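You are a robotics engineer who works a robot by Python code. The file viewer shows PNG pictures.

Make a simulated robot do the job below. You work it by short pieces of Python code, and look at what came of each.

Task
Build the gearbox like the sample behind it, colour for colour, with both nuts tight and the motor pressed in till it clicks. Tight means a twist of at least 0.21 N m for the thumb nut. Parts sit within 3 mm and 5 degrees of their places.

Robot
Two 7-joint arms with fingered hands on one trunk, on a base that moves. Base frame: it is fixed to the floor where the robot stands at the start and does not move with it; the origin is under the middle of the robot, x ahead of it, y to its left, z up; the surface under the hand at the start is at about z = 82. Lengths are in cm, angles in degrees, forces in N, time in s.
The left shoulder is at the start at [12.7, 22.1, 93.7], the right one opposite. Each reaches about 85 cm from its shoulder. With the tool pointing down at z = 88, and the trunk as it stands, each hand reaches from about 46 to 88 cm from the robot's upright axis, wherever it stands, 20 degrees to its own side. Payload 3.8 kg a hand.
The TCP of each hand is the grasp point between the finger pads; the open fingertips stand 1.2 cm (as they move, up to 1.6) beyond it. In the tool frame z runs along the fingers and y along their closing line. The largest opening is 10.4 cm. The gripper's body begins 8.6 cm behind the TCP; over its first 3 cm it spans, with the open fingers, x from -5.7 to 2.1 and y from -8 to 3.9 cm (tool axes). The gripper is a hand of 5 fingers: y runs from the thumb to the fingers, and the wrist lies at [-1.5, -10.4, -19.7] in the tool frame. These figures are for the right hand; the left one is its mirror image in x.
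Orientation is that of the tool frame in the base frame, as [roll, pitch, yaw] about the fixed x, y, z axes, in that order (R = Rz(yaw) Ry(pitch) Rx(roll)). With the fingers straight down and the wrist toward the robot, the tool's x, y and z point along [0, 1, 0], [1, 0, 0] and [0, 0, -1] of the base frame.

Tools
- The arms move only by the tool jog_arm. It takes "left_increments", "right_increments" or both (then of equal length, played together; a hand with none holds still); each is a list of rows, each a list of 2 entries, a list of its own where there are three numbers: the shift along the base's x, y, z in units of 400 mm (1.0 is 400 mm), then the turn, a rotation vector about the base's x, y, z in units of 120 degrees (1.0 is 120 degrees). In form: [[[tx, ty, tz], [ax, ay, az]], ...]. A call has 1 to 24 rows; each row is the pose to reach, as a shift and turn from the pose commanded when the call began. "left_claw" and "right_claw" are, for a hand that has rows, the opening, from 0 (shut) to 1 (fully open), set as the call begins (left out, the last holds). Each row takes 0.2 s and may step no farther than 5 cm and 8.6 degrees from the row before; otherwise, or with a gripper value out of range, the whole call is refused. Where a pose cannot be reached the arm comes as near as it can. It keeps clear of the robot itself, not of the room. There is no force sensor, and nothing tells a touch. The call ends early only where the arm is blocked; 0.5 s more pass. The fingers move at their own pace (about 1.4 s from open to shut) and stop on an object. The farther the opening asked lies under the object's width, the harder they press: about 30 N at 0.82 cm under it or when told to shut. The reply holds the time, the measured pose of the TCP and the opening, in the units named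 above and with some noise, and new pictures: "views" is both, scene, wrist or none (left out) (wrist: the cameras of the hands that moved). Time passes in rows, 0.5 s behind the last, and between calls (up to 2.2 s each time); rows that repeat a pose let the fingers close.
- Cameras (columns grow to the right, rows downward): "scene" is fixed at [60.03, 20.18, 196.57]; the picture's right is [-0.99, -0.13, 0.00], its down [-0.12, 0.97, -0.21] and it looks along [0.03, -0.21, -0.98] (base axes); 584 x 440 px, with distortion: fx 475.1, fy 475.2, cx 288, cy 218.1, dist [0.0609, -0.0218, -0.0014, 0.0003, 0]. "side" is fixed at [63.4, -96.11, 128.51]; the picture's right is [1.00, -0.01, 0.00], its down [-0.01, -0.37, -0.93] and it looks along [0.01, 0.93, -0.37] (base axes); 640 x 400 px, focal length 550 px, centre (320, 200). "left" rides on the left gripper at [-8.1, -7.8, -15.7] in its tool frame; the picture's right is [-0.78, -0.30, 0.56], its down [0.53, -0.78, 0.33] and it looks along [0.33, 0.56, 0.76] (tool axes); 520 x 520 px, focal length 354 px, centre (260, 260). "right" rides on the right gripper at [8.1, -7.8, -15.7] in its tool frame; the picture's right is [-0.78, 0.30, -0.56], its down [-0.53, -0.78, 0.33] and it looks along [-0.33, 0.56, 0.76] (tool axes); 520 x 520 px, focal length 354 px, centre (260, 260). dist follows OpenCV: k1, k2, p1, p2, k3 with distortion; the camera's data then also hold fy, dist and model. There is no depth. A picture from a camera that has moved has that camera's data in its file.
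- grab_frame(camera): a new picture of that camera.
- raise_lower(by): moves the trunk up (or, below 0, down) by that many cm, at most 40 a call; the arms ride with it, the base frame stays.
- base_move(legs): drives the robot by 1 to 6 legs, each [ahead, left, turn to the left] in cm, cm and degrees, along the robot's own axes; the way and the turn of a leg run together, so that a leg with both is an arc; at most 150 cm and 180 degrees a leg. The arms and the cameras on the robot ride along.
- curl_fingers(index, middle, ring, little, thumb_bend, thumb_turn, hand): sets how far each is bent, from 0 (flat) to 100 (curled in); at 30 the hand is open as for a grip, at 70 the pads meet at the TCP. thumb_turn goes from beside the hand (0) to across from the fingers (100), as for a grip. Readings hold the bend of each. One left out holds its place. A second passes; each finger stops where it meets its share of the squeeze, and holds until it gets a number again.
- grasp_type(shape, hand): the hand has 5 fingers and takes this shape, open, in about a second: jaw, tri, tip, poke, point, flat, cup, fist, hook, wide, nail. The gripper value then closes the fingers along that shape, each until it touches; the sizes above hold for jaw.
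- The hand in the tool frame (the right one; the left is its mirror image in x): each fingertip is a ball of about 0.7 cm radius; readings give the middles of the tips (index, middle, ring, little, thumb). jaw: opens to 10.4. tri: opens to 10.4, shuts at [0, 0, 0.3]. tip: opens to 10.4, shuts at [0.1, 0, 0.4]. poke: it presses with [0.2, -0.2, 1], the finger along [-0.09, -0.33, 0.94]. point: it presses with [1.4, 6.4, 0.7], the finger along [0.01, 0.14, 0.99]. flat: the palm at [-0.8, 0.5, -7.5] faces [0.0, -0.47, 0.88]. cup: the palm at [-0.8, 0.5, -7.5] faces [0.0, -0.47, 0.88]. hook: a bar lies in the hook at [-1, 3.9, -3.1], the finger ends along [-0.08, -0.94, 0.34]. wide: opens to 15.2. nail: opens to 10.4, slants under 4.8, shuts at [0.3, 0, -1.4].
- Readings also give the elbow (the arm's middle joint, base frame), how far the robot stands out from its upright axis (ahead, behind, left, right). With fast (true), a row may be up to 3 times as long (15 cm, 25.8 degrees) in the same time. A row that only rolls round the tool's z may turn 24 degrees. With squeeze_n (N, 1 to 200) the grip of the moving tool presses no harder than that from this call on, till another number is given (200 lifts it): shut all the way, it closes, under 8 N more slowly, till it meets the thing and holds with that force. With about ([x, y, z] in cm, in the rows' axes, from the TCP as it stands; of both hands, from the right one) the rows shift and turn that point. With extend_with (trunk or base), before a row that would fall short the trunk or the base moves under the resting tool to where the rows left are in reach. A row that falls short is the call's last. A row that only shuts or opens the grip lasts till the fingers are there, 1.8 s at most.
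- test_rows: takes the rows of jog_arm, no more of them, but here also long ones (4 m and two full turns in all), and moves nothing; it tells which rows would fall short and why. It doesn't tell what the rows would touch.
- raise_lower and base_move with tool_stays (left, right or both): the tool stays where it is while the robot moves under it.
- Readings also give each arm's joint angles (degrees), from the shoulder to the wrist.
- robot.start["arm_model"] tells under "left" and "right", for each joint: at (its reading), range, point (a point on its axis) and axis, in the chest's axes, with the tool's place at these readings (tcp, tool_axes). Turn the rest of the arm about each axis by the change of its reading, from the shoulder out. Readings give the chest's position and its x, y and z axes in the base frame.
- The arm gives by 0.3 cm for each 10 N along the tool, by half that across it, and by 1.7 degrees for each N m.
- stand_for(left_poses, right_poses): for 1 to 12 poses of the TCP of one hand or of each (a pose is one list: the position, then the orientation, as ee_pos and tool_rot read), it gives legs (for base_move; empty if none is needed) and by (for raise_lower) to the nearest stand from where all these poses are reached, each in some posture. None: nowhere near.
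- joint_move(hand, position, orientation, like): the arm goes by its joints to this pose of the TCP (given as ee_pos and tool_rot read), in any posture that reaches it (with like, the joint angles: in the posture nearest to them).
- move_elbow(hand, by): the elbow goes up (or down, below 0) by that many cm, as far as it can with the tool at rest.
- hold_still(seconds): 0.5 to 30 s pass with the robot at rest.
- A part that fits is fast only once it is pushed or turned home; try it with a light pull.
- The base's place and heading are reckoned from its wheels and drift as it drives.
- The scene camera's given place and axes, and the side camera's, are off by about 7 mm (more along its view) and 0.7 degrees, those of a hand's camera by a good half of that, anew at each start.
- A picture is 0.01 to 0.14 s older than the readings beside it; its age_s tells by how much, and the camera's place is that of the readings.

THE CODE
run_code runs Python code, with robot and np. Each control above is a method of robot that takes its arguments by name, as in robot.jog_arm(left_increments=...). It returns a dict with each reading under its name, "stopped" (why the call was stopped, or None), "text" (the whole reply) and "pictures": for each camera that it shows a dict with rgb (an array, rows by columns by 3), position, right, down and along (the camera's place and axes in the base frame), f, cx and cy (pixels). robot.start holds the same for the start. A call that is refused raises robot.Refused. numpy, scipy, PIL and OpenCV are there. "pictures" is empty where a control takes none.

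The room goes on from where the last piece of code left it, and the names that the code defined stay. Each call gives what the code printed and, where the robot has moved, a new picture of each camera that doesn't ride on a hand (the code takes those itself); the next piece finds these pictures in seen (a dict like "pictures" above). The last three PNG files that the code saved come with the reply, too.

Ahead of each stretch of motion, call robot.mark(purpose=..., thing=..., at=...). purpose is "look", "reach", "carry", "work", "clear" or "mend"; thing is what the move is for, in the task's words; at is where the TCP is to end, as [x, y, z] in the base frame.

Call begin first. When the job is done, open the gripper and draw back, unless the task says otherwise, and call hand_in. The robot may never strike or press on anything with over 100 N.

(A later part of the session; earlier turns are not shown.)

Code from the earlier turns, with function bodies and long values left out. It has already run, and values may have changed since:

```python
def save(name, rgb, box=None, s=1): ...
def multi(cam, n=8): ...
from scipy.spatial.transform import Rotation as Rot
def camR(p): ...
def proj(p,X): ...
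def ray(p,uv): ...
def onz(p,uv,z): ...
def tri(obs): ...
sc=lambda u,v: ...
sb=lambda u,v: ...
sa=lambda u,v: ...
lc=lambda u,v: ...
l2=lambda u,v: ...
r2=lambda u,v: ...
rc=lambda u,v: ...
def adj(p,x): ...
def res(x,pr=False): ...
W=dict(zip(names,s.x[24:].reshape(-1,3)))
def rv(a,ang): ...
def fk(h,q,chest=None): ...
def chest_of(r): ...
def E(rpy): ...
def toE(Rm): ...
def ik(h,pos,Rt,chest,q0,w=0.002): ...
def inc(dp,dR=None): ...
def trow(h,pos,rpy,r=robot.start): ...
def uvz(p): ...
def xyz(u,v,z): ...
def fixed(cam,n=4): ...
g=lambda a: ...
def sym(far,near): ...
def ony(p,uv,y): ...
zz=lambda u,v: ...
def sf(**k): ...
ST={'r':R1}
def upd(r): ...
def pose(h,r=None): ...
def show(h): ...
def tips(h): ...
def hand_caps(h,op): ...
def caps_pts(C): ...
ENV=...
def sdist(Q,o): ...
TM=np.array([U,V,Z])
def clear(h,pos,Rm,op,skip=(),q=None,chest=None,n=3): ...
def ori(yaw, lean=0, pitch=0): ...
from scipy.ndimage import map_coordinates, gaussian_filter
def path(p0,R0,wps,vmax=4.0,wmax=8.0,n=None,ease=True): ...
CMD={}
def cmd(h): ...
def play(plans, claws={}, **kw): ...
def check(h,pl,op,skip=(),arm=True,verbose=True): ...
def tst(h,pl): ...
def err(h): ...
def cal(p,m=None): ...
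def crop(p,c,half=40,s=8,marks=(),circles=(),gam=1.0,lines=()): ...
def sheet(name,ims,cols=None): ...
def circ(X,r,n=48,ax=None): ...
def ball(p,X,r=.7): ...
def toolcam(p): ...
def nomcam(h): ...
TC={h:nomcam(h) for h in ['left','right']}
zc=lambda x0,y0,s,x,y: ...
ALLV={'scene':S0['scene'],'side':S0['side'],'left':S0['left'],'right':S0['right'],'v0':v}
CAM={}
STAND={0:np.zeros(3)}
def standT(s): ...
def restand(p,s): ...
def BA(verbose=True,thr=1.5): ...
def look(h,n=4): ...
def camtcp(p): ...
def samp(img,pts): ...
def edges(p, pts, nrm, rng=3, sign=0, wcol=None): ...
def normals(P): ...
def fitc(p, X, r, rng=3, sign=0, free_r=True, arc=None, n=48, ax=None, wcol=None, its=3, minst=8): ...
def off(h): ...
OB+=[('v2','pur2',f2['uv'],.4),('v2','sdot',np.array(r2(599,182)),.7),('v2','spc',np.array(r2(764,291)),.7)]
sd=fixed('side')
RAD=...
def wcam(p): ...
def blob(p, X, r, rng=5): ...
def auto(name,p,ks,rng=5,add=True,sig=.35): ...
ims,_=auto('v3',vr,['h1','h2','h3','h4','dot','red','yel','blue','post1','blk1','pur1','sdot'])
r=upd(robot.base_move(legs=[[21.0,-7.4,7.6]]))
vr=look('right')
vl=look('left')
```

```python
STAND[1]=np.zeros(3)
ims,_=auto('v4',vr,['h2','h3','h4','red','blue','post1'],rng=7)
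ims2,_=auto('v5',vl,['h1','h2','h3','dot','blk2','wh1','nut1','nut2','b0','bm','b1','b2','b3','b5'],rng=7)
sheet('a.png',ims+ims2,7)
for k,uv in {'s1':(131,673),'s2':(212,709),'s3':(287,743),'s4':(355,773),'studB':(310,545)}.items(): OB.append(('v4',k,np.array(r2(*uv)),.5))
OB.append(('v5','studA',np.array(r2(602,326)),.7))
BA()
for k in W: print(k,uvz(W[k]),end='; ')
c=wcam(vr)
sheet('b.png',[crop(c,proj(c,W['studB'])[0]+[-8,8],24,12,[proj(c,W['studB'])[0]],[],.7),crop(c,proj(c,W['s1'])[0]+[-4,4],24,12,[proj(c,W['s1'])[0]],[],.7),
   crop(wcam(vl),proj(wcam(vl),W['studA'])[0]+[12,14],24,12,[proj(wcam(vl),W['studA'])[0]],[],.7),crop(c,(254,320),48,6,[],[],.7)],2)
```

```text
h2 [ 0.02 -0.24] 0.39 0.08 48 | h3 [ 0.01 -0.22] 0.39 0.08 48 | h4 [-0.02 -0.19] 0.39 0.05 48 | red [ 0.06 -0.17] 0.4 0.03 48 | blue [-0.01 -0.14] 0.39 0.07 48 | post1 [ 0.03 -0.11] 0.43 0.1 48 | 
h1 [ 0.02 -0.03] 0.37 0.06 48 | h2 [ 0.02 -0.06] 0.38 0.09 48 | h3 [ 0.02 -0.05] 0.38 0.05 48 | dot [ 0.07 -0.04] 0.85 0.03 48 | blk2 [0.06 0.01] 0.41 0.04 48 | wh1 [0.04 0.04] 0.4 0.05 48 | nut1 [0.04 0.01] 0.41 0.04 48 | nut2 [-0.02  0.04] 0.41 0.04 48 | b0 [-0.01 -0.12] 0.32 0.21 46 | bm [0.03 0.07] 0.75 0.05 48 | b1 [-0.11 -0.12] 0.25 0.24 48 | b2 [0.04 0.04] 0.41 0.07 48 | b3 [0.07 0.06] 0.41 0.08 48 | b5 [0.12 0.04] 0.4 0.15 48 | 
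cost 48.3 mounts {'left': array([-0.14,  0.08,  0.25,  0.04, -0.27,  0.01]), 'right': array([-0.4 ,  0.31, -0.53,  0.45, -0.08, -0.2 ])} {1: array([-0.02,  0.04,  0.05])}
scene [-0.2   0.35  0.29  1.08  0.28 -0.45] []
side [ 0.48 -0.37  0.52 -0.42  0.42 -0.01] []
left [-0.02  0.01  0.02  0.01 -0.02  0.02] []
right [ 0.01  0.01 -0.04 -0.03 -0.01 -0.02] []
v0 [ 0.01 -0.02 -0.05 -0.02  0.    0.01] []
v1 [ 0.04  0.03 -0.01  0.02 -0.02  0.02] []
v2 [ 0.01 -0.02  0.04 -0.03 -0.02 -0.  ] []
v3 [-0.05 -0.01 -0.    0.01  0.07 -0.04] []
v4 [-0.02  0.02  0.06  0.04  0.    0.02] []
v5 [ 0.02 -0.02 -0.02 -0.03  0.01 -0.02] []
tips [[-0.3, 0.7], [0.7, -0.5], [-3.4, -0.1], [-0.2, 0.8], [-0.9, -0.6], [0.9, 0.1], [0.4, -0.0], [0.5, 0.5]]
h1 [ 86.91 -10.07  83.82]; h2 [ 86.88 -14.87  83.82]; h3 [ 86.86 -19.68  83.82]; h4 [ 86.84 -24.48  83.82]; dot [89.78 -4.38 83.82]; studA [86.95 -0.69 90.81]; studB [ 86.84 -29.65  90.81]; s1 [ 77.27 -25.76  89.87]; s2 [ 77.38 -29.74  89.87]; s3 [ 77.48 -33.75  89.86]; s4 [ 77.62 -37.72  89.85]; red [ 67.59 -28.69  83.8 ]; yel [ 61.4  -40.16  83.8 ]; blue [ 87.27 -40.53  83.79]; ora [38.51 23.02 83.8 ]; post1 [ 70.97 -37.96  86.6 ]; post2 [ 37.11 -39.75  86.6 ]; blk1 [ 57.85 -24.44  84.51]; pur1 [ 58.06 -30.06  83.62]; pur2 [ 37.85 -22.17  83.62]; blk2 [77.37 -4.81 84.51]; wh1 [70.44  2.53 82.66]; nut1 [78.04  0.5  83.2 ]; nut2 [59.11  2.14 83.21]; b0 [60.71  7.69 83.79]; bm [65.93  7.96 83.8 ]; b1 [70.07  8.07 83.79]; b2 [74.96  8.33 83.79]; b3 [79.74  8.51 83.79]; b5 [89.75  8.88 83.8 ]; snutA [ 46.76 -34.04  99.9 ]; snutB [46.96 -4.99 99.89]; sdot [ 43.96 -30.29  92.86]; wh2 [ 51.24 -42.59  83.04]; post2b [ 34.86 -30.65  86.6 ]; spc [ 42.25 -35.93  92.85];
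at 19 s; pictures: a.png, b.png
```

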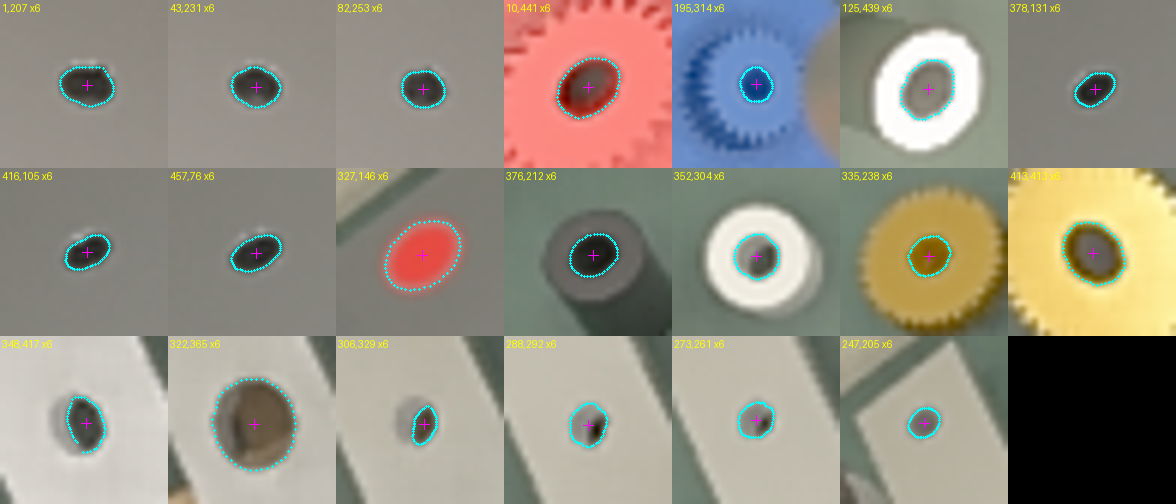

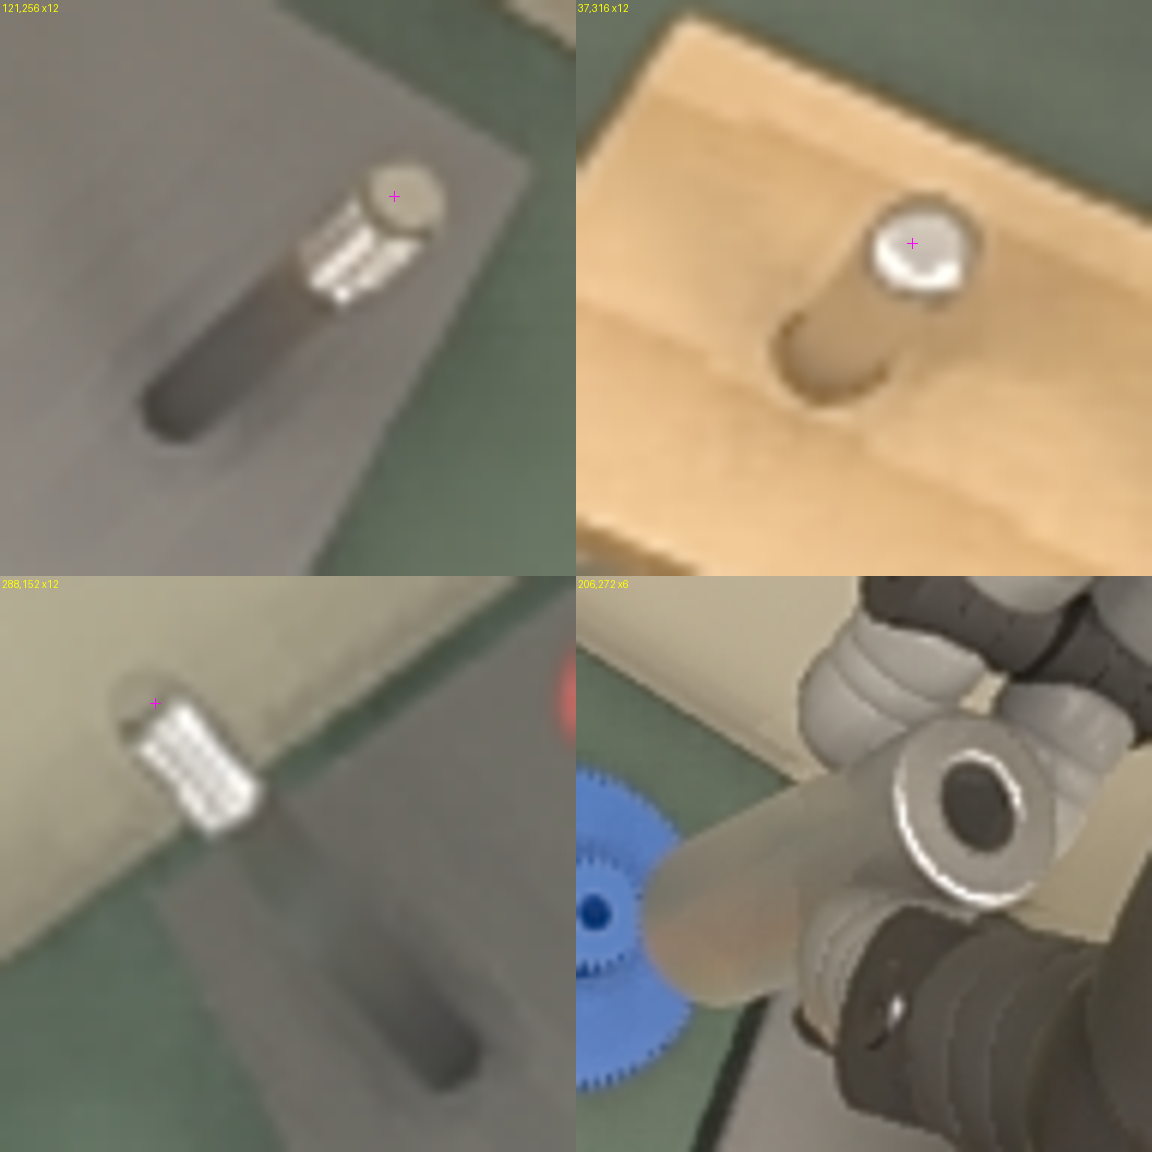

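```python
OB[:]=[o for o in OB if not (o[0]=='v5' and o[1] in('b0','b1')) and not (o[0]=='v4' and o[1] in('studB','s1','s2','s3','s4')) and not (o[0]=='v5' and o[1]=='studA')]
OB+=[('v4','studB',np.array(zc(121,256,12,407,197)),.3),('v5','studA',np.array(zc(288,152,12,147,703-576)),.5)]
for k,uv in {'s1':(131,673),'s2':(212,709),'s3':(287,743),'s4':(355,773)}.items(): OB.append(('v4',k,np.array(r2(*uv))+[.3,.2],.5))
def tcam(p):
    t=cal(TC[p['h']]); t['rgb']=p['rgb']; return t
def circum(T):
    a,b,c=T[0][:2],T[1][:2],T[4][:2]; M=2*np.array([b-a,c-a]); x=np.linalg.solve(M,[b@b-a@a,c@c-a@a]); return x,np.linalg.norm(x-a)
def arcdir(t,A,B):
    d=proj(t,B)[0]-proj(t,A)[0]; return np.degrees(np.arctan2(d[1],d[0]))
t=tcam(vr); print('circumcentre',circum(vr['tips']))
ims=[]
for zt in [-.6,-.8,-1.0]:
    X=onz(t,zc(206,272,6,977-576,806-576),zt)
    fi=fitc(t,X,.42,sign=1,rng=2); B=X+[0,0,4.8]; fb=fitc(t,B,.87,rng=4,free_r=False,arc=(arcdir(t,X,B),80))
    print(zt,fi['X'],fi['r'],fb['X'],fb['rms'],'tilt',np.degrees((fb['X']-fi['X'])[:2]/4.8))
sheet('a.png',[crop(t,(254,320),48,8,[fi['uv'],fb['uv']],[fi['pts'],fb['pts']],.7)])
```

```text
circumcentre (array([-0.01, -0.01]), np.float64(1.316260394029577))
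-0.6 [-0.05  0.18 -0.6 ] 0.4190426067257814 [-0.05 -0.02  4.2 ] 0.18192375677648862 tilt [ 0.01 -2.39]
-0.8 [ 0.07  0.07 -0.8 ] 0.4135196590909068 [ 0.03 -0.1   4.  ] 0.1326322072125782 tilt [-0.44 -2.01]
-1.0 [ 0.18 -0.05 -1.  ] 0.4080046506883471 [ 0.1  -0.17  3.8 ] 0.1464188619638603 tilt [-0.87 -1.54]
at 19 s; pictures: a.png
```

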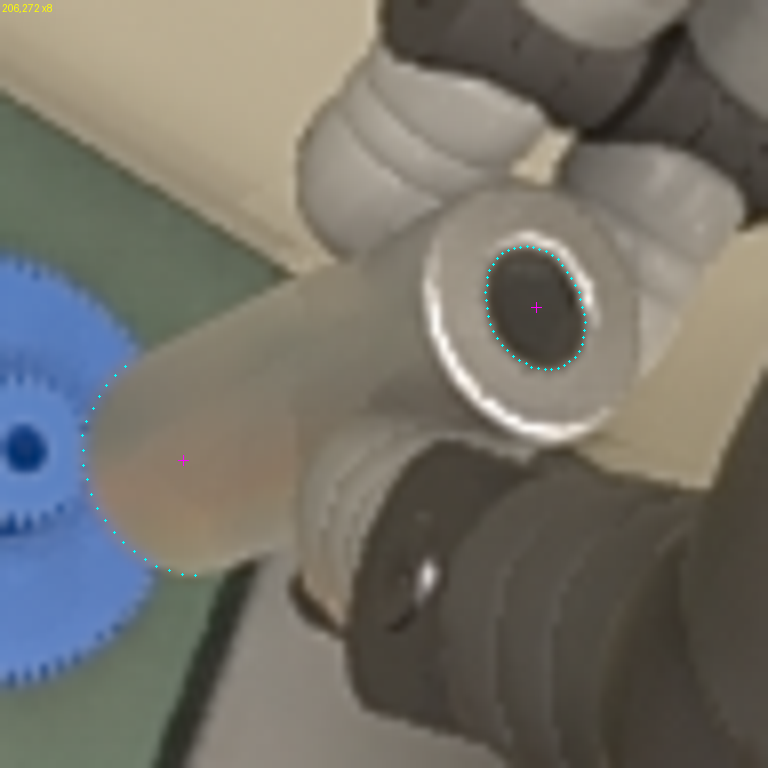

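```python
def align(a,b):
    a=np.array(a,float)/np.linalg.norm(a); b=np.array(b,float)/np.linalg.norm(b); c=np.cross(a,b); s=np.linalg.norm(c)
    return np.eye(3) if s<1e-9 else rv(c,np.arctan2(s,a@b))
def held_pose(top,bot,X,R0):
    # tool pose, near R0, at which the held axis is upright with its foot at X
    Rm=align(R0@(np.array(bot)-top),[0,0,-1])@R0; return np.array(X)-Rm@np.array(bot),Rm
def W2B(X):
    # map point -> reckoned base frame of this stand
    s=STAND[ST['stand']]; Rz,t=standT(s); c0=np.array([20.,-15,0]); return Rz.T@(np.array(X)-c0-t)+c0
def clear(h,pos,Rm,op,skip=(),q=None,chest=None,n=3):
    P,Rr,N=caps_pts(hand_caps(h,op)); P=P@Rm.T+pos
    if q is not None:
        _,_,J,_=fk(h,q,chest)
        P2,R2,N2=caps_pts({'forearm':[(J[5],J[4],4,4),(J[4],J[3],4,5)],'elbow':[(J[3],J[3]+[0,0,.01],8,8)],'upper':[(J[3],J[1],5,6.5)]}); P=np.r_[P,P2]; Rr=np.r_[Rr,R2]; N=N+N2
    Q=P@TM.T; out=[]
    for k,o in ENV.items():
        if k in skip: continue
        d=sdist(Q,o)-Rr; i=d.argmin(); out.append((round(float(d[i]),2),k,N[i]))
    return sorted(out)[:n]
def run(h,wps,op,claw=None,skip=(),minc=.4,test=False,**kw):
    pk={k:kw.pop(k) for k in ['vmax','wmax','n','ease'] if k in kw}
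    pl=path(*cmd(h),wps,**pk); c_=check(h,pl,op,skip)
    if c_<minc: print('NOT RUN: clearance'); return False
    if test and 'every row' not in tst(h,pl)['text']: return False
    play({h:pl},{h:claw},**kw); show(h); return True
ZT=81.85
for k,o in list(ENV.items()):
    o=np.array(o,float); o+= np.array([.15,.15,0,0,0,-.15]) if len(o)==6 else np.array([.15,0,0,0,-.15]); ENV[k]=tuple(o)
top=np.array([.04,.1,-.75]); bot=np.array([.01,-.08,4.05])
BG=fixed('side',8)
run('right',[held_pose(top,bot,W2B(W['studB'])+[0,0,1.2],ori(5))],1.0)
v=look('right'); c=wcam(v); sd=fixed('side',8)
p_,R_=camtcp(v); print('cam-based',uvz(p_-v['cmd'][0]),'read',uvz(v['tcp'][0]-v['cmd'][0]))
S=W['studB']
sheet('a.png',[crop(c,proj(c,S)[0]+[10,0],60,6,[proj(c,S)[0],proj(c,S-[0,0,7])[0]],[proj(c,circ(S-[0,0,7],.4))],.7),crop(sd,proj(sd,S)[0],45,8,[proj(sd,S)[0],proj(sd,p_+R_@bot)[0]],[],.8)])
```

```text
rows 5 ik err 0.0 q end [ 120.   50.  -96.   90. -104.   64. -141.] worst [(2.34, 'wall', 'middle', 4), (3.25, 'wall', 'middle', 3), (5.27, 'wall', 'middle', 2)]
right t 20.5 uvz [ 86.43 -29.98  95.9 ] rot [178.3, -0.2, 102.5] open 1.08 elbow uvz [ 48.97 -51.4  111.33] q [120.6, 50.3, -96.3, 90.7, -103.2, 64.9, -140.1]
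cam-based [-0.24 -0.12 -0.18] read [-0.35 -0.18 -0.16]
at 20 s; pictures: scene, side, a.png
```

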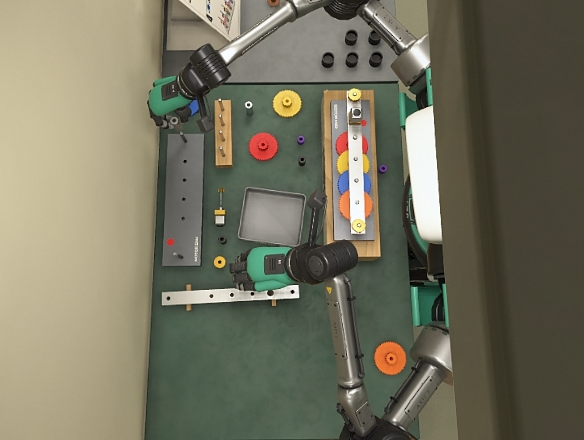

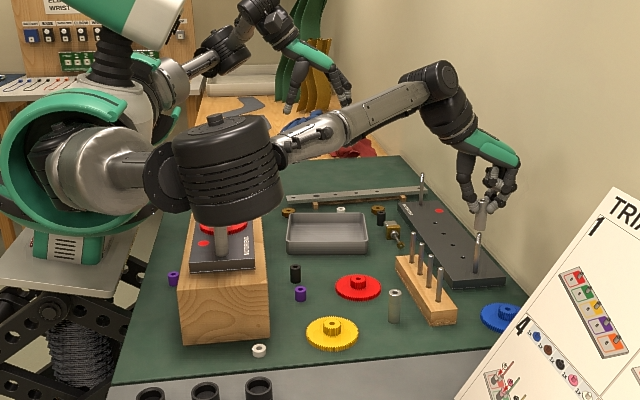

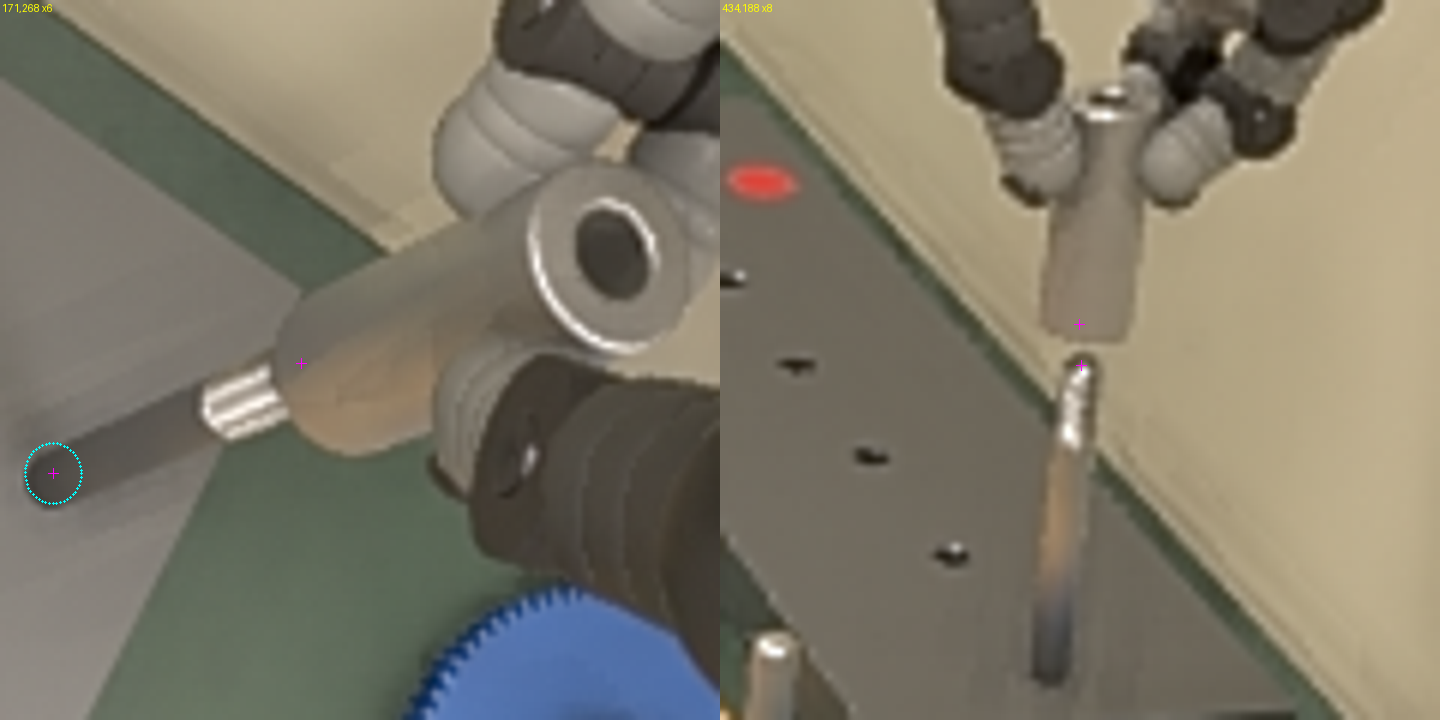

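```python
def prof(p,A,B,t0,t1,half,step=.01):
    A=np.array(A,float);B=np.array(B,float); s=np.arange(-half,half+1e-6,step); out=[]
    for t in np.linspace(t0,t1,max(3,int(np.linalg.norm(np.diff(proj(p,[A+(B-A)*t0,A+(B-A)*t1]),axis=0))*1.5))):
        X=A+(B-A)*t; n=np.cross(B-A,X-p['position']); n/=np.linalg.norm(n)
        q=proj(p,X+s[:,None]*n); out.append(np.stack([map_coordinates(p['rgb'][...,c],[q[:,1],q[:,0]],order=1,mode='nearest') for c in range(3)],-1))
    X=A+(B-A)*(t0+t1)/2; n=np.cross(B-A,X-p['position']); n/=np.linalg.norm(n)
    px=1/np.linalg.norm(np.diff(proj(p,[X,X+n]),axis=0))
    return s,np.array(out),n,X,px
def sil(p,A,B,r,t0,t1,win=.18):
    # sideways offset of a cylinder's outline from the axis A-B, seen by p between t0 and t1
    s,I,n,X,px=prof(p,A,B,t0,t1,r+win+.5); k=max(1,int(round(.6*px/.01)))
    I=np.sqrt(np.clip(I,1,None))*16
    G=np.linalg.norm(I[:,2*k:]-I[:,:-2*k],axis=2); G=np.median(G,0); s2=s[k:-k]
    best=None
    for d in np.arange(-win,win+1e-6,.01):
        a=np.interp(d-r,s2,G); b=np.interp(d+r,s2,G); sc_=np.sqrt(a*b)
        if best is None or sc_>best[0]: best=(sc_,d)
    e=[];st=[]
    for sg in (-1,1):
        m=np.abs(s2-(best[1]+sg*r))<max(.9*px,.04); w=np.clip(G[m]-.5*G[m].max(),0,None); e.append((w*s2[m]).sum()/w.sum()); st.append(G[m].max())
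    return dict(d=(e[0]+e[1])/2,r=(e[1]-e[0])/2,n=n,X=X,t=(t0+t1)/2,st=np.round(st),px=px,pts=proj(p,[X+e[0]*n,X+e[1]*n]))
def pr(tag,m): print(tag,'d %.3f r %.3f'%(m['d'],m['r']),'n',uvz(m['n'])[:2],'st',m['st'])
A=S.copy(); B=S-[0,0,7]
M={}
M['stud side']=[sil(sd,A,B,.4,a,b,.25) for a,b in [(.08,.3),(.35,.6),(.65,.92)]]
M['stud hand']=[sil(c,A,B,.4,a,b) for a,b in [(.12,.25),(.35,.6),(.65,.92)]]
PA=p_+R_@top; PB=p_+R_@bot
M['post side']=[sil(sd,PA,PB,.87,a,b,.35) for a,b in [(.55,.75),(.75,.95)]]
M['post hand']=[sil(c,PA,PB,.87,a,b) for a,b in [(.8,.9),(.9,1)]]
for k,L in M.items():
    for m in L: pr(k,m)
print(uvz(PA),uvz(PB),uvz(S))
sheet('a.png',[crop(c,proj(c,S)[0]+[10,0],60,6,[],[m['pts'] for k in M if 'hand' in k for m in M[k]],.7),crop(sd,proj(sd,S)[0],45,8,[],[m['pts'] for k in M if 'side' in k for m in M[k]],.8)])
```

```text
stud side d 0.071 r 0.336 n [ 0.9  -0.44] st [108.  61.]
stud side d 0.032 r 0.404 n [ 0.9  -0.44] st [34. 24.]
stud side d -0.007 r 0.376 n [ 0.9  -0.44] st [25. 22.]
stud hand d 0.110 r 0.396 n [-0.6 -0.8] st [ 13. 109.]
stud hand d 0.085 r 0.376 n [-0.6 -0.8] st [42. 18.]
stud hand d 0.083 r 0.381 n [-0.6 -0.8] st [46. 28.]
post side d 0.112 r 0.891 n [ 0.9  -0.44] st [66. 37.]
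post side d 0.084 r 0.905 n [ 0.9  -0.44] st [46. 41.]
post hand d -0.069 r 0.902 n [-0.61 -0.79] st [38. 52.]
post hand d -0.068 r 0.902 n [-0.61 -0.79] st [29. 60.]
[ 86.61 -29.87  96.63] [ 86.59 -29.88  91.83] [ 86.84 -29.65  90.81]
at 20 s; pictures: a.png
```

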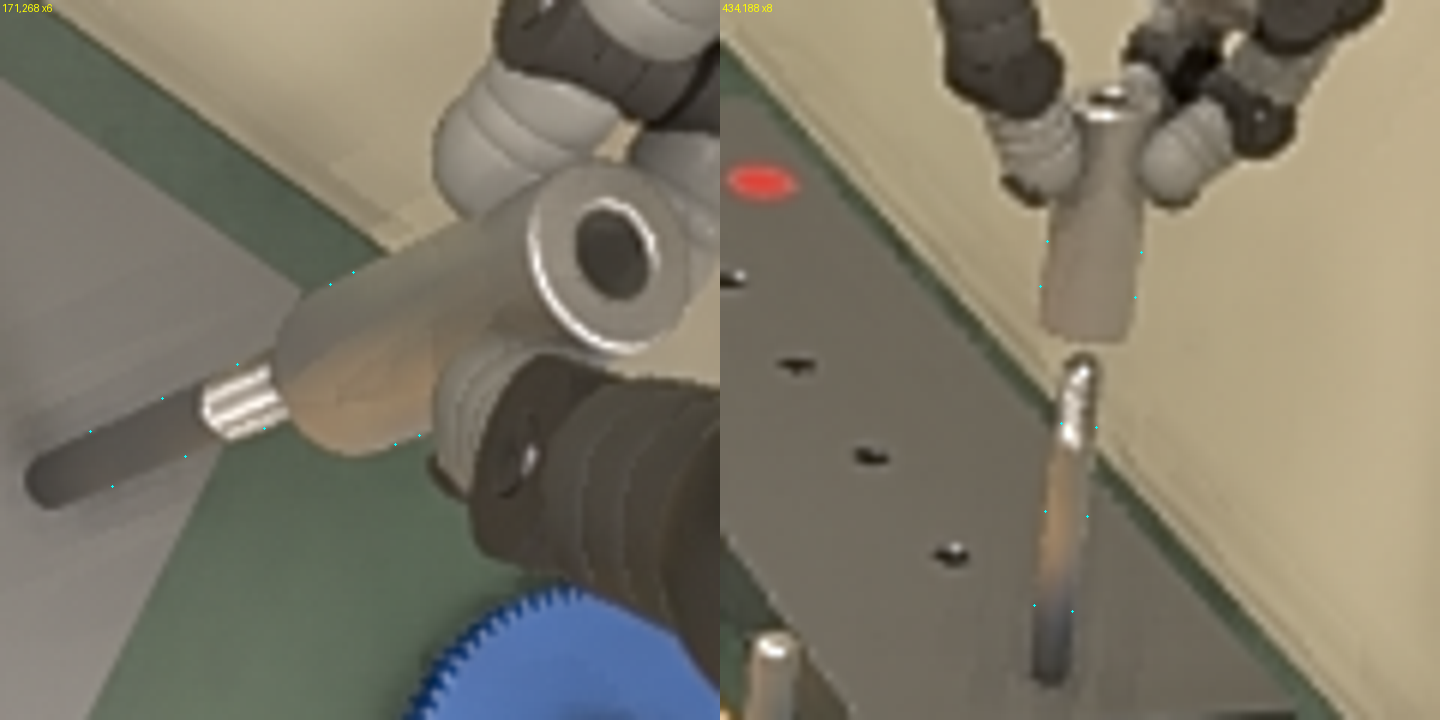

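```python
def solve_xy(ms):
    A=np.array([m['n'][:2] for m in ms]); b=np.array([m['n'][:2]@m['X'][:2]+m['d'] for m in ms]); return np.linalg.lstsq(A,b,rcond=None)[0]
s_=solve_xy(M['stud side']+M['stud hand'][1:]); q_=solve_xy(M['post side'][1:]+M['post hand']); d=np.r_[s_-q_,0]; print(uvz(d))
p0,R0=cmd('right')
play({'right':[(p0+d+[0,0,-.4],R0),(p0+d+[0,0,-.8],R0),(p0+d+[0,0,-1.1],R0),(p0+d+[0,0,-1.5],R0)]}); show('right'); tips('right')
def state(h,v):
    p_,R_=camtcp(v); print('cam-based',uvz(p_-v['cmd'][0]),'read',uvz(v['tcp'][0]-v['cmd'][0]),'rot',uvz(Rot.from_matrix(R_@v['cmd'][1].T).as_rotvec(degrees=True))); return p_,R_
v=look('right'); c=wcam(v); sd=fixed('side',8); p_,R_=state('right',v); t=tcam(v)
sheet('a.png',[crop(t,(240,325),60,6,[],[proj(t,circ(top,.42)),proj(t,circ(bot,.9))],.7),crop(sd,proj(sd,S)[0],45,8,[proj(sd,S)[0]],[],.8)])
```

```text
[0.14 0.12 0.  ]
right t 21.5 uvz [ 86.97 -29.68  95.01] rot [177.7, -0.2, 102.3] open 1.0 elbow uvz [ 49.28 -51.5  111.06] q [119.5, 49.9, -96.5, 90.5, -104.5, 63.5, -139.4]
[[0.81, 0.98, 0.25], [-0.92, 0.94, 0.31], [-2.44, -0.44, -6.45], [-3.64, -0.6, -6.91], [-0.06, -1.32, 0.25]] [68.0, 69.0, 100.0, 100.0, 66.0, 100.0]
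cam-based [-0.09 -0.06  0.49] read [0.06 0.   0.45] rot [-0.21 -0.19 -0.36]
at 22 s; pictures: scene, side, a.png
```

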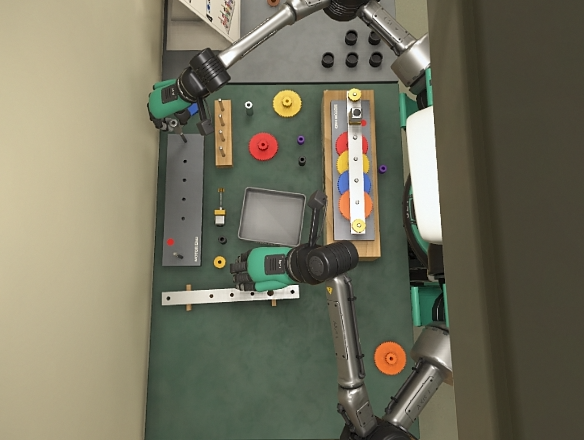

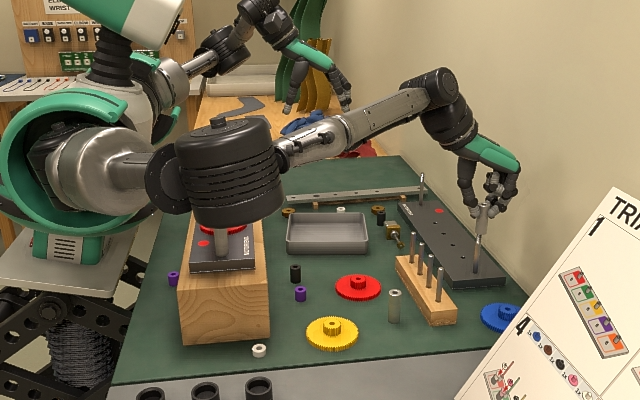

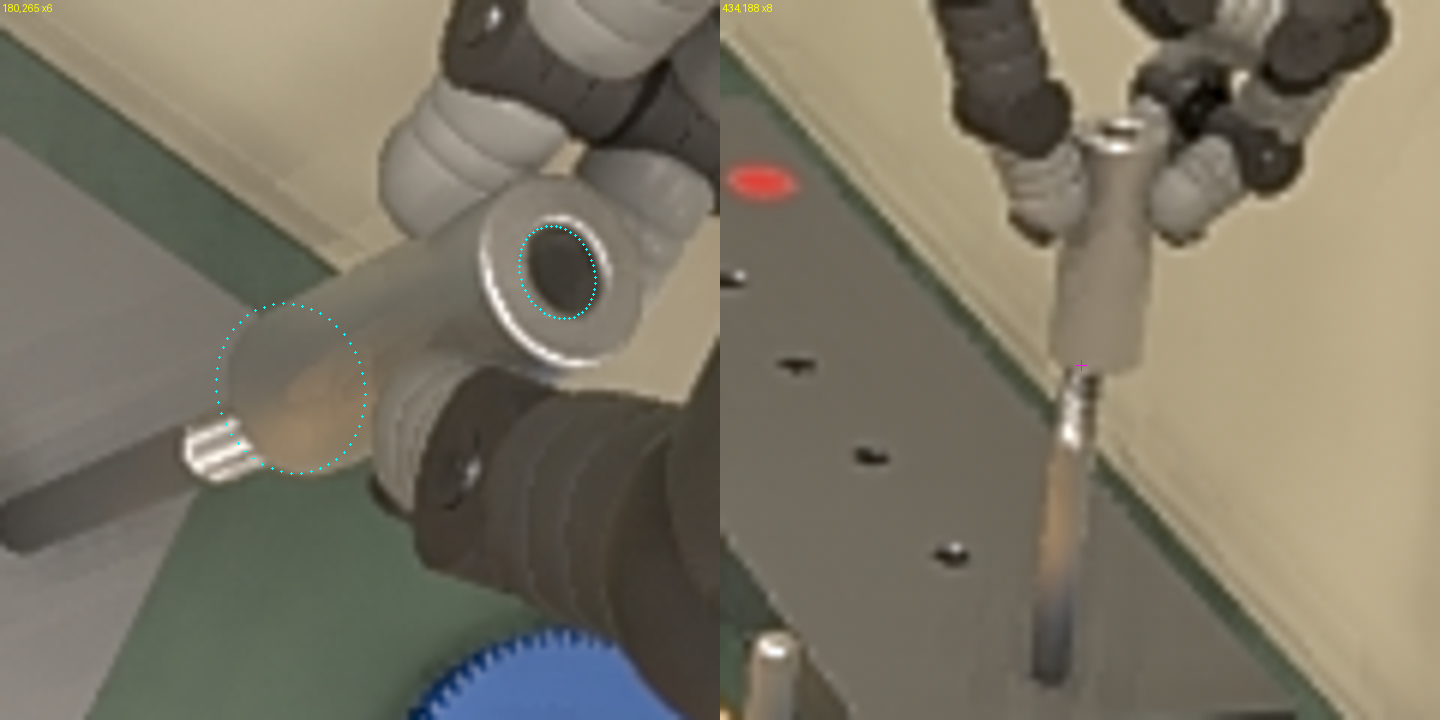

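```python
def two(c,sd,A,B,r,ts_hand,ts_side,win=.3):
    return [sil(c,A,B,r,a,b,win) for a,b in ts_hand]+[sil(sd,A,B,r,a,b,win) for a,b in ts_side]
def gap(v,sd,show_=True):
    c=wcam(v); p_,R_=camtcp(v); PA=p_+R_@top; PB=p_+R_@bot
    ms=two(c,sd,S,S-[0,0,7],.385,[(.35,.6),(.65,.92)],[(.35,.6),(.65,.92)],.25); mp=two(c,sd,PA,PB,.9,[(.8,.97)],[(.6,.93)],.35)
    for m in ms+mp: pr('',m)
    a,b=solve_xy(ms),solve_xy(mp); print('stud',uvz(np.r_[a,0]),'post',uvz(np.r_[b,0]),'tcp',uvz(p_)); return np.r_[a-b,0]
d=gap(v,sd); print(uvz(d), ST['r']['chest position'])
robot.mark(purpose='mend',thing='post',at=(W['studB']*[1,1,0]+[0,0,88]).tolist())
p0,R0=cmd('right')
play({'right':[(p0+[0,0,.7],R0),(p0+d*.8+[0,0,.85],R0)]}); show('right')
v=look('right'); sd=fixed('side',8); state('right',v); d=gap(v,sd); print(uvz(d))
```

```text
d 0.172 r 0.371 n [-0.62 -0.79] st [35. 21.]
 d 0.178 r 0.376 n [-0.62 -0.79] st [39. 29.]
 d 0.034 r 0.406 n [ 0.9  -0.44] st [34. 24.]
 d -0.006 r 0.375 n [ 0.9  -0.44] st [24. 21.]
 d -0.013 r 0.912 n [-0.62 -0.79] st [38. 52.]
 d 0.139 r 0.885 n [ 0.9  -0.44] st [46. 32.]
stud [ 86.78 -29.82   0.  ] post [ 87.02 -29.78   0.  ] tcp [ 86.83 -29.74  95.05]
[-0.25 -0.04  0.  ] [25.73, -5.42, 106.88]
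right t 22.3 uvz [ 86.72 -29.72  95.29] rot [178.1, -0.2, 102.4] open 0.97 elbow uvz [ 49.16 -51.43 110.93] q [119.9, 49.9, -96.2, 90.6, -103.9, 64.4, -139.7]
cam-based [-0.01  0.16  0.03] read [-0.   -0.01 -0.12] rot [-0.08  0.14 -0.1 ]
 d -0.028 r 0.379 n [-0.62 -0.79] st [38. 23.]
 d -0.031 r 0.381 n [-0.62 -0.79] st [45. 32.]
 d 0.035 r 0.407 n [ 0.9  -0.44] st [34. 24.]
 d -0.007 r 0.376 n [ 0.9  -0.44] st [25. 21.]
 d -0.073 r 0.916 n [-0.61 -0.79] st [40. 51.]
 d 0.144 r 0.897 n [ 0.9  -0.44] st [47. 38.]
stud [ 86.87 -29.64   0.  ] post [ 86.92 -29.54   0.  ] tcp [ 86.71 -29.55  95.44]
[-0.06 -0.1   0.  ]
at 22 s; pictures: scene, side
```

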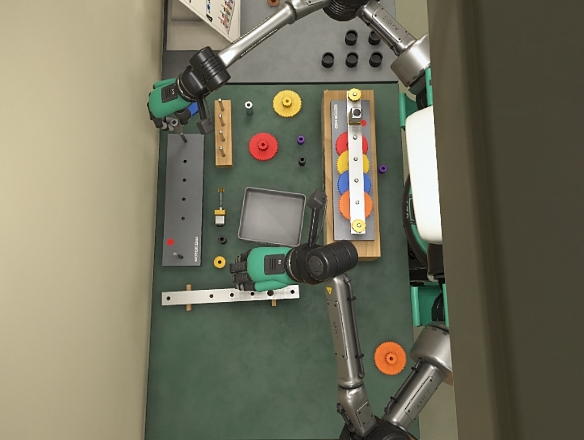

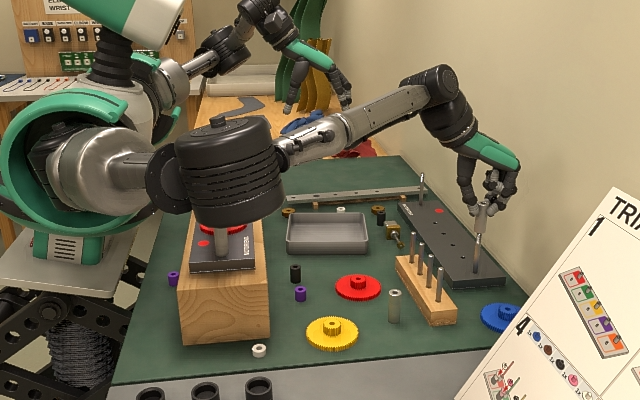

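```python
v2_=look('right'); sd2=fixed('side',8); print(np.abs(v2_['rgb']-v['rgb']).mean(), v2_['position']-v['position'])
d=gap(v2_,sd2); print(uvz(d))
robot.mark(purpose='carry',thing='post',at=(W['studB']*[1,1,0]+[0,0,88]).tolist())
p0,R0=cmd('right')
play({'right':[(p0+d+[0,0,-.1],R0),(p0+d+[0,0,-.45],R0),(p0+d+[0,0,-.9],R0)]}); show('right')
v=look('right'); sd=fixed('side',8); state('right',v); d=gap(v,sd); print(uvz(d)); t=tcam(v)
sheet('a.png',[crop(t,(240,325),60,5,[],[proj(t,circ(top,.42)),proj(t,circ(bot,.9))],.7),crop(sd,proj(sd,S)[0],38,8,[proj(sd,S)[0]],[],.8)])
```

```text
1.1202111070019725 [0. 0. 0.]
 d -0.028 r 0.378 n [-0.62 -0.79] st [39. 22.]
 d -0.031 r 0.380 n [-0.62 -0.79] st [45. 31.]
 d 0.034 r 0.405 n [ 0.9  -0.44] st [34. 24.]
 d -0.007 r 0.376 n [ 0.9  -0.44] st [25. 22.]
 d -0.073 r 0.916 n [-0.61 -0.79] st [41. 51.]
 d 0.144 r 0.897 n [ 0.9  -0.44] st [47. 38.]
stud [ 86.87 -29.64   0.  ] post [ 86.92 -29.54   0.  ] tcp [ 86.71 -29.55  95.44]
[-0.06 -0.1   0.  ]
right t 23.5 uvz [ 86.76 -29.96  94.46] rot [178.1, -0.1, 102.3] open 0.98 elbow uvz [ 49.07 -51.56 110.9 ] q [119.2, 50.5, -96.5, 91.3, -104.6, 63.6, -139.2]
cam-based [ 0.01 -0.07  0.01] read [ 0.09 -0.15 -0.05] rot [-0.23  0.29 -0.13]
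 d 0.078 r 0.370 n [-0.61 -0.8 ] st [36. 20.]
 d 0.084 r 0.376 n [-0.61 -0.8 ] st [38. 27.]
 d 0.034 r 0.405 n [ 0.9  -0.44] st [34. 24.]
 d -0.004 r 0.376 n [ 0.9  -0.44] st [25. 21.]
 d -0.067 r 0.910 n [-0.61 -0.79] st [ 9. 53.]
 d 0.026 r 0.892 n [ 0.9  -0.44] st [39. 41.]
stud [ 86.82 -29.74   0.  ] post [ 86.78 -29.8    0.  ] tcp [ 86.68 -29.87  94.52]
[0.04 0.06 0.  ]
at 24 s; pictures: scene, side, a.png
```

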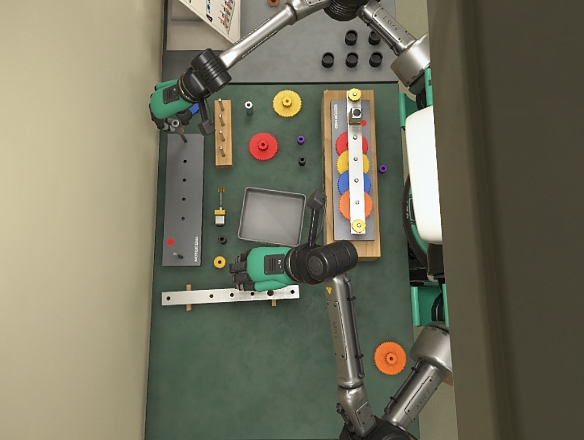

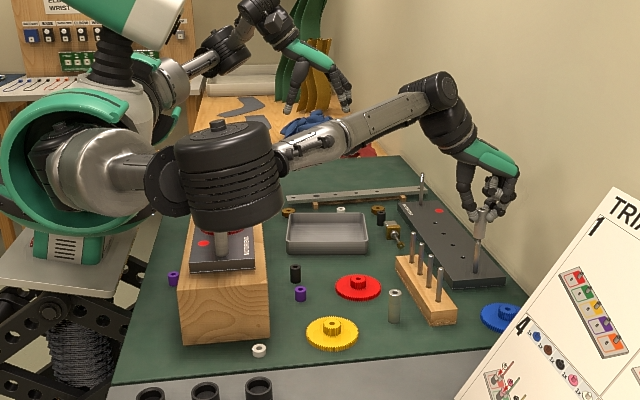

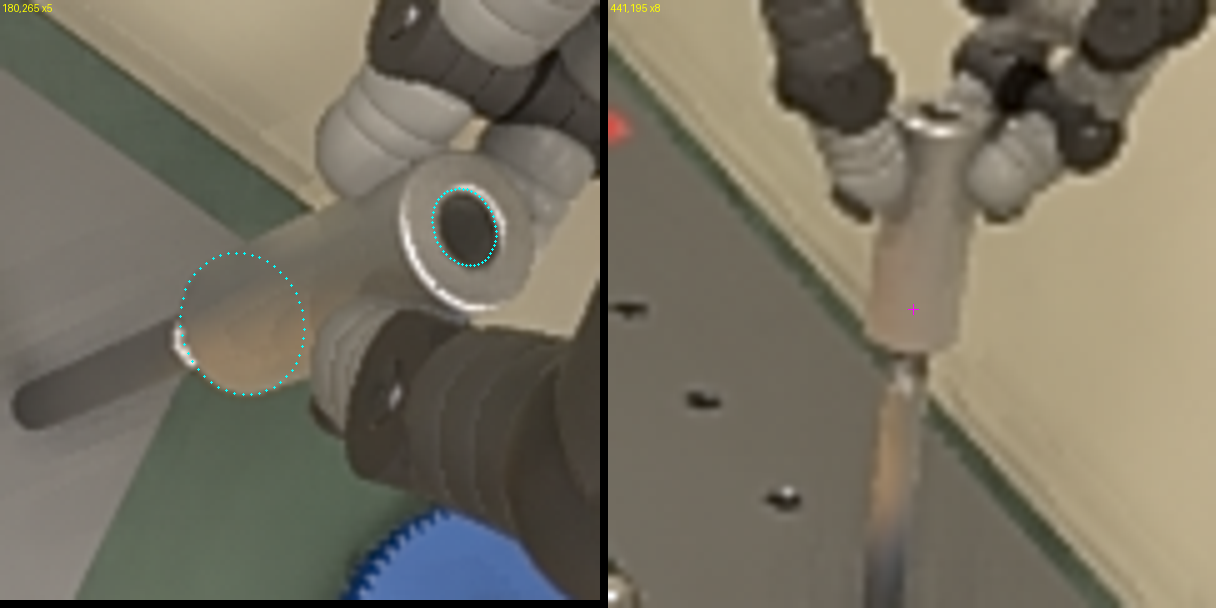

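```python
p0,R0=cmd('right')
run('right',[(p0+[.02,.03,-3.2],R0)],1.0,skip=['studB'],vmax=1.2); e=err('right'); print(e)
if e[0][2]<.25:
    run('right',[(p0+[.02,.03,-6.3],R0)],1.0,skip=['studB'],vmax=1.2); print(err('right'))
v=look('right'); sd=fixed('side',4); state('right',v); t=tcam(v); c=wcam(v)
sheet('a.png',[crop(t,(240,325),60,5,[],[proj(t,circ(top,.42)),proj(t,circ(bot,.9))],.7),crop(sd,proj(sd,S-[0,0,4])[0],38,8,[proj(sd,S-[0,0,7])[0]],[],.8)])
print('sample shaft tops',[uvz(tri(o)[0]) for o in [[(CAM['right'],rc(641,503)),(CAM['v3'],r2(66,839)),(CAM['scene'],sc(860,270))],[(CAM['right'],rc(335,341)),(CAM['scene'],sc(863,355))],[(CAM['side'],sa(462,250)),(CAM['scene'],sc(865,441))],[(CAM['side'],sa(465,207)),(CAM['scene'],sc(869,529))]]])
```

```text
rows 4 ik err 0.0 q end [ 116.   51.  -98.   93. -108.   60. -137.] worst [(2.43, 'wall', 'middle', 3), (2.44, 'wall', 'middle', 2), (2.45, 'wall', 'middle', 0)]
right t 24.8 uvz [ 86.82 -29.91  91.2 ] rot [178.1, -0.2, 102.4] open 1.01 elbow uvz [ 48.96 -51.29 109.72] q [116.2, 51.0, -97.7, 92.3, -107.6, 60.5, -137.2]
(array([ 0.14, -0.13, -0.11]), array([-0.21,  0.21, -0.16]))
rows 4 ik err 0.0 q end [ 113.   51.  -99.   93. -111.   57. -135.] worst [(2.43, 'wall', 'middle', 0), (2.43, 'wall', 'middle', 1), (2.43, 'wall', 'middle', 2)]
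right t 26.0 uvz [ 86.79 -29.75  88.02] rot [178.1, -0.2, 102.3] open 0.86 elbow uvz [ 49.36 -51.66 108.76] q [113.1, 51.0, -99.5, 92.6, -110.6, 57.0, -135.1]
(array([ 0.11,  0.03, -0.19]), array([-0.21,  0.21, -0.26]))
cam-based [-0.01 -0.12 -0.26] read [ 0.11  0.03 -0.19] rot [-0.1   0.27 -0.25]
sample shaft tops [array([ 46.84, -24.6 ,  98.65]), array([ 46.86, -19.8 ,  98.66]), array([ 46.9 , -14.98,  98.78]), array([ 46.89, -10.17,  98.74])]
at 26 s; pictures: scene, side, a.png
```

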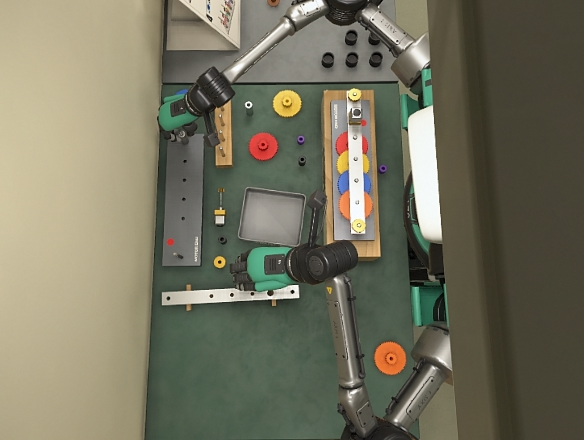

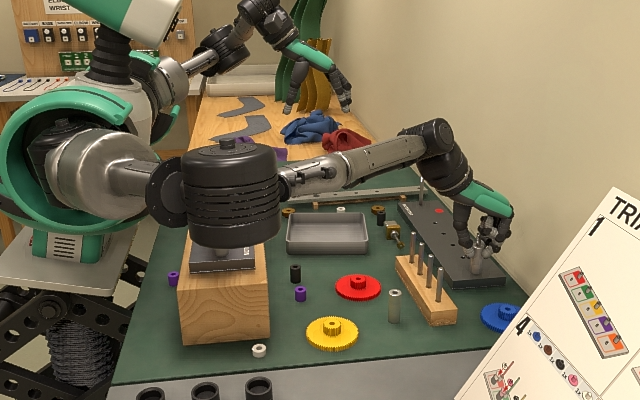

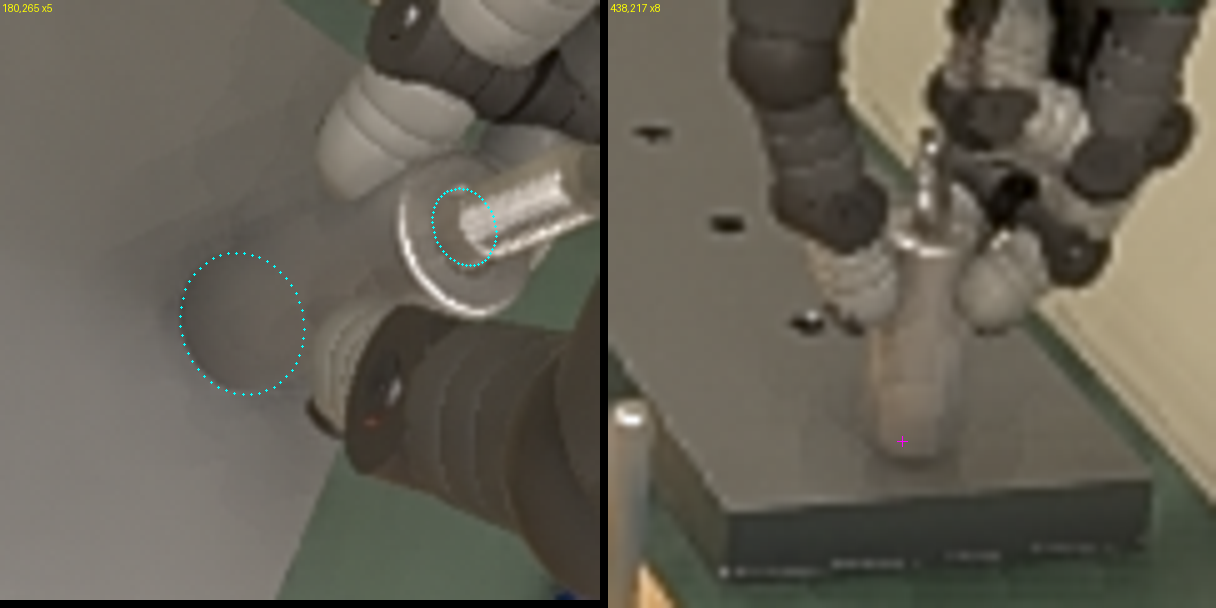

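```python
ENV['postB']=(86.84,-29.7,.9,80,88.65)
for k in ['s1','s2','s3','s4']: q=uvz(W[k]); ENV[k]=(q[0],q[1],.39,80,q[2])
p0,R0=cmd('right')
robot.mark(purpose='clear',thing='post',at=(p0+[0,0,5]).tolist())
play({'right':[(p0,R0)]},{'right':.27}); tips('right')
def release_lift(h,dz,claw): pass
G1=W2B(W['s1'])-[0,0,.6]-ori(10)@[0,.2,0]
robot.mark(purpose='reach',thing='shaft',at=G1.tolist())
run('right',[(p0+[0,0,3],R0),(p0+[-1.2,.3,5.3],R0),(G1+[1,-.3,4.2],ori(10)),(G1+[0,0,2.8],ori(10))],2.8,skip=['postB'],minc=.25,vmax=3)
v=look('right'); c=wcam(v); state('right',v); save('b.png',v['rgb'],None,2)
chs=chest_of(ST['r']); q=np.array(ST['r']['right_joint angles'])
for nm,yw in [('h1',10),('h1',25),('studA',30)]:
    p=W[nm]*[1,1,0]+[0,0,89]; q1,e=ik('right',p,ori(yw),chs,q); print(nm,yw,q1,uvz(fk('right',q1,chs)[2][3]),clear('right',p,ori(yw),1,[nm],q1,chs))
```

```text
[[0.82, 2.14, 0.34], [-0.88, 2.01, 0.34], [-2.52, -0.67, -5.57], [-3.56, -0.77, -6.41], [0.03, -2.21, 0.35]] [60.0, 60.0, 96.0, 98.0, 60.0, 100.0]
rows 7 ik err 0.0 q end [ 119.   59.  -97.  114. -108.   66. -130.] worst [(1.07, 'studB', 'index', 0), (1.34, 'studB', 'index', 1), (1.49, 'studB', 'middle', 2)]
right t 29.3 uvz [ 77.   -26.17  92.09] rot [-179.9, -0.1, 107.6] open 2.85 elbow uvz [ 45.75 -54.19 110.14] q [120.1, 59.3, -98.0, 114.3, -107.7, 66.2, -129.9]
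cam-based [ 0.03 -0.19 -0.06] read [-0.08 -0.29  0.02] rot [0.1  0.09 0.11]
h1 10 [ 113.57   22.27  -98.09   79.8  -110.21   63.12 -125.32] [ 56.48 -39.18 109.92] [(2.03, 'wall', 'middle'), (2.29, 'smotor', 'upper'), (2.78, 'snutA', 'upper')]
h1 25 [ 111.66   24.89  -95.7    78.66 -102.98   56.92 -145.35] [ 56.19 -40.44 109.06] [(2.09, 'wall', 'middle'), (2.45, 'snutA', 'upper'), (2.46, 'smotor', 'upper')]
studA 30 [ 110.24    9.41  -94.11   65.37 -101.64   56.82 -148.64] [ 57.79 -32.69 108.62] [(-0.19, 'smotor', 'upper'), (2.04, 'snutA', 'upper'), (2.13, 'wall', 'middle')]
at 29 s; pictures: scene, side, b.png
```

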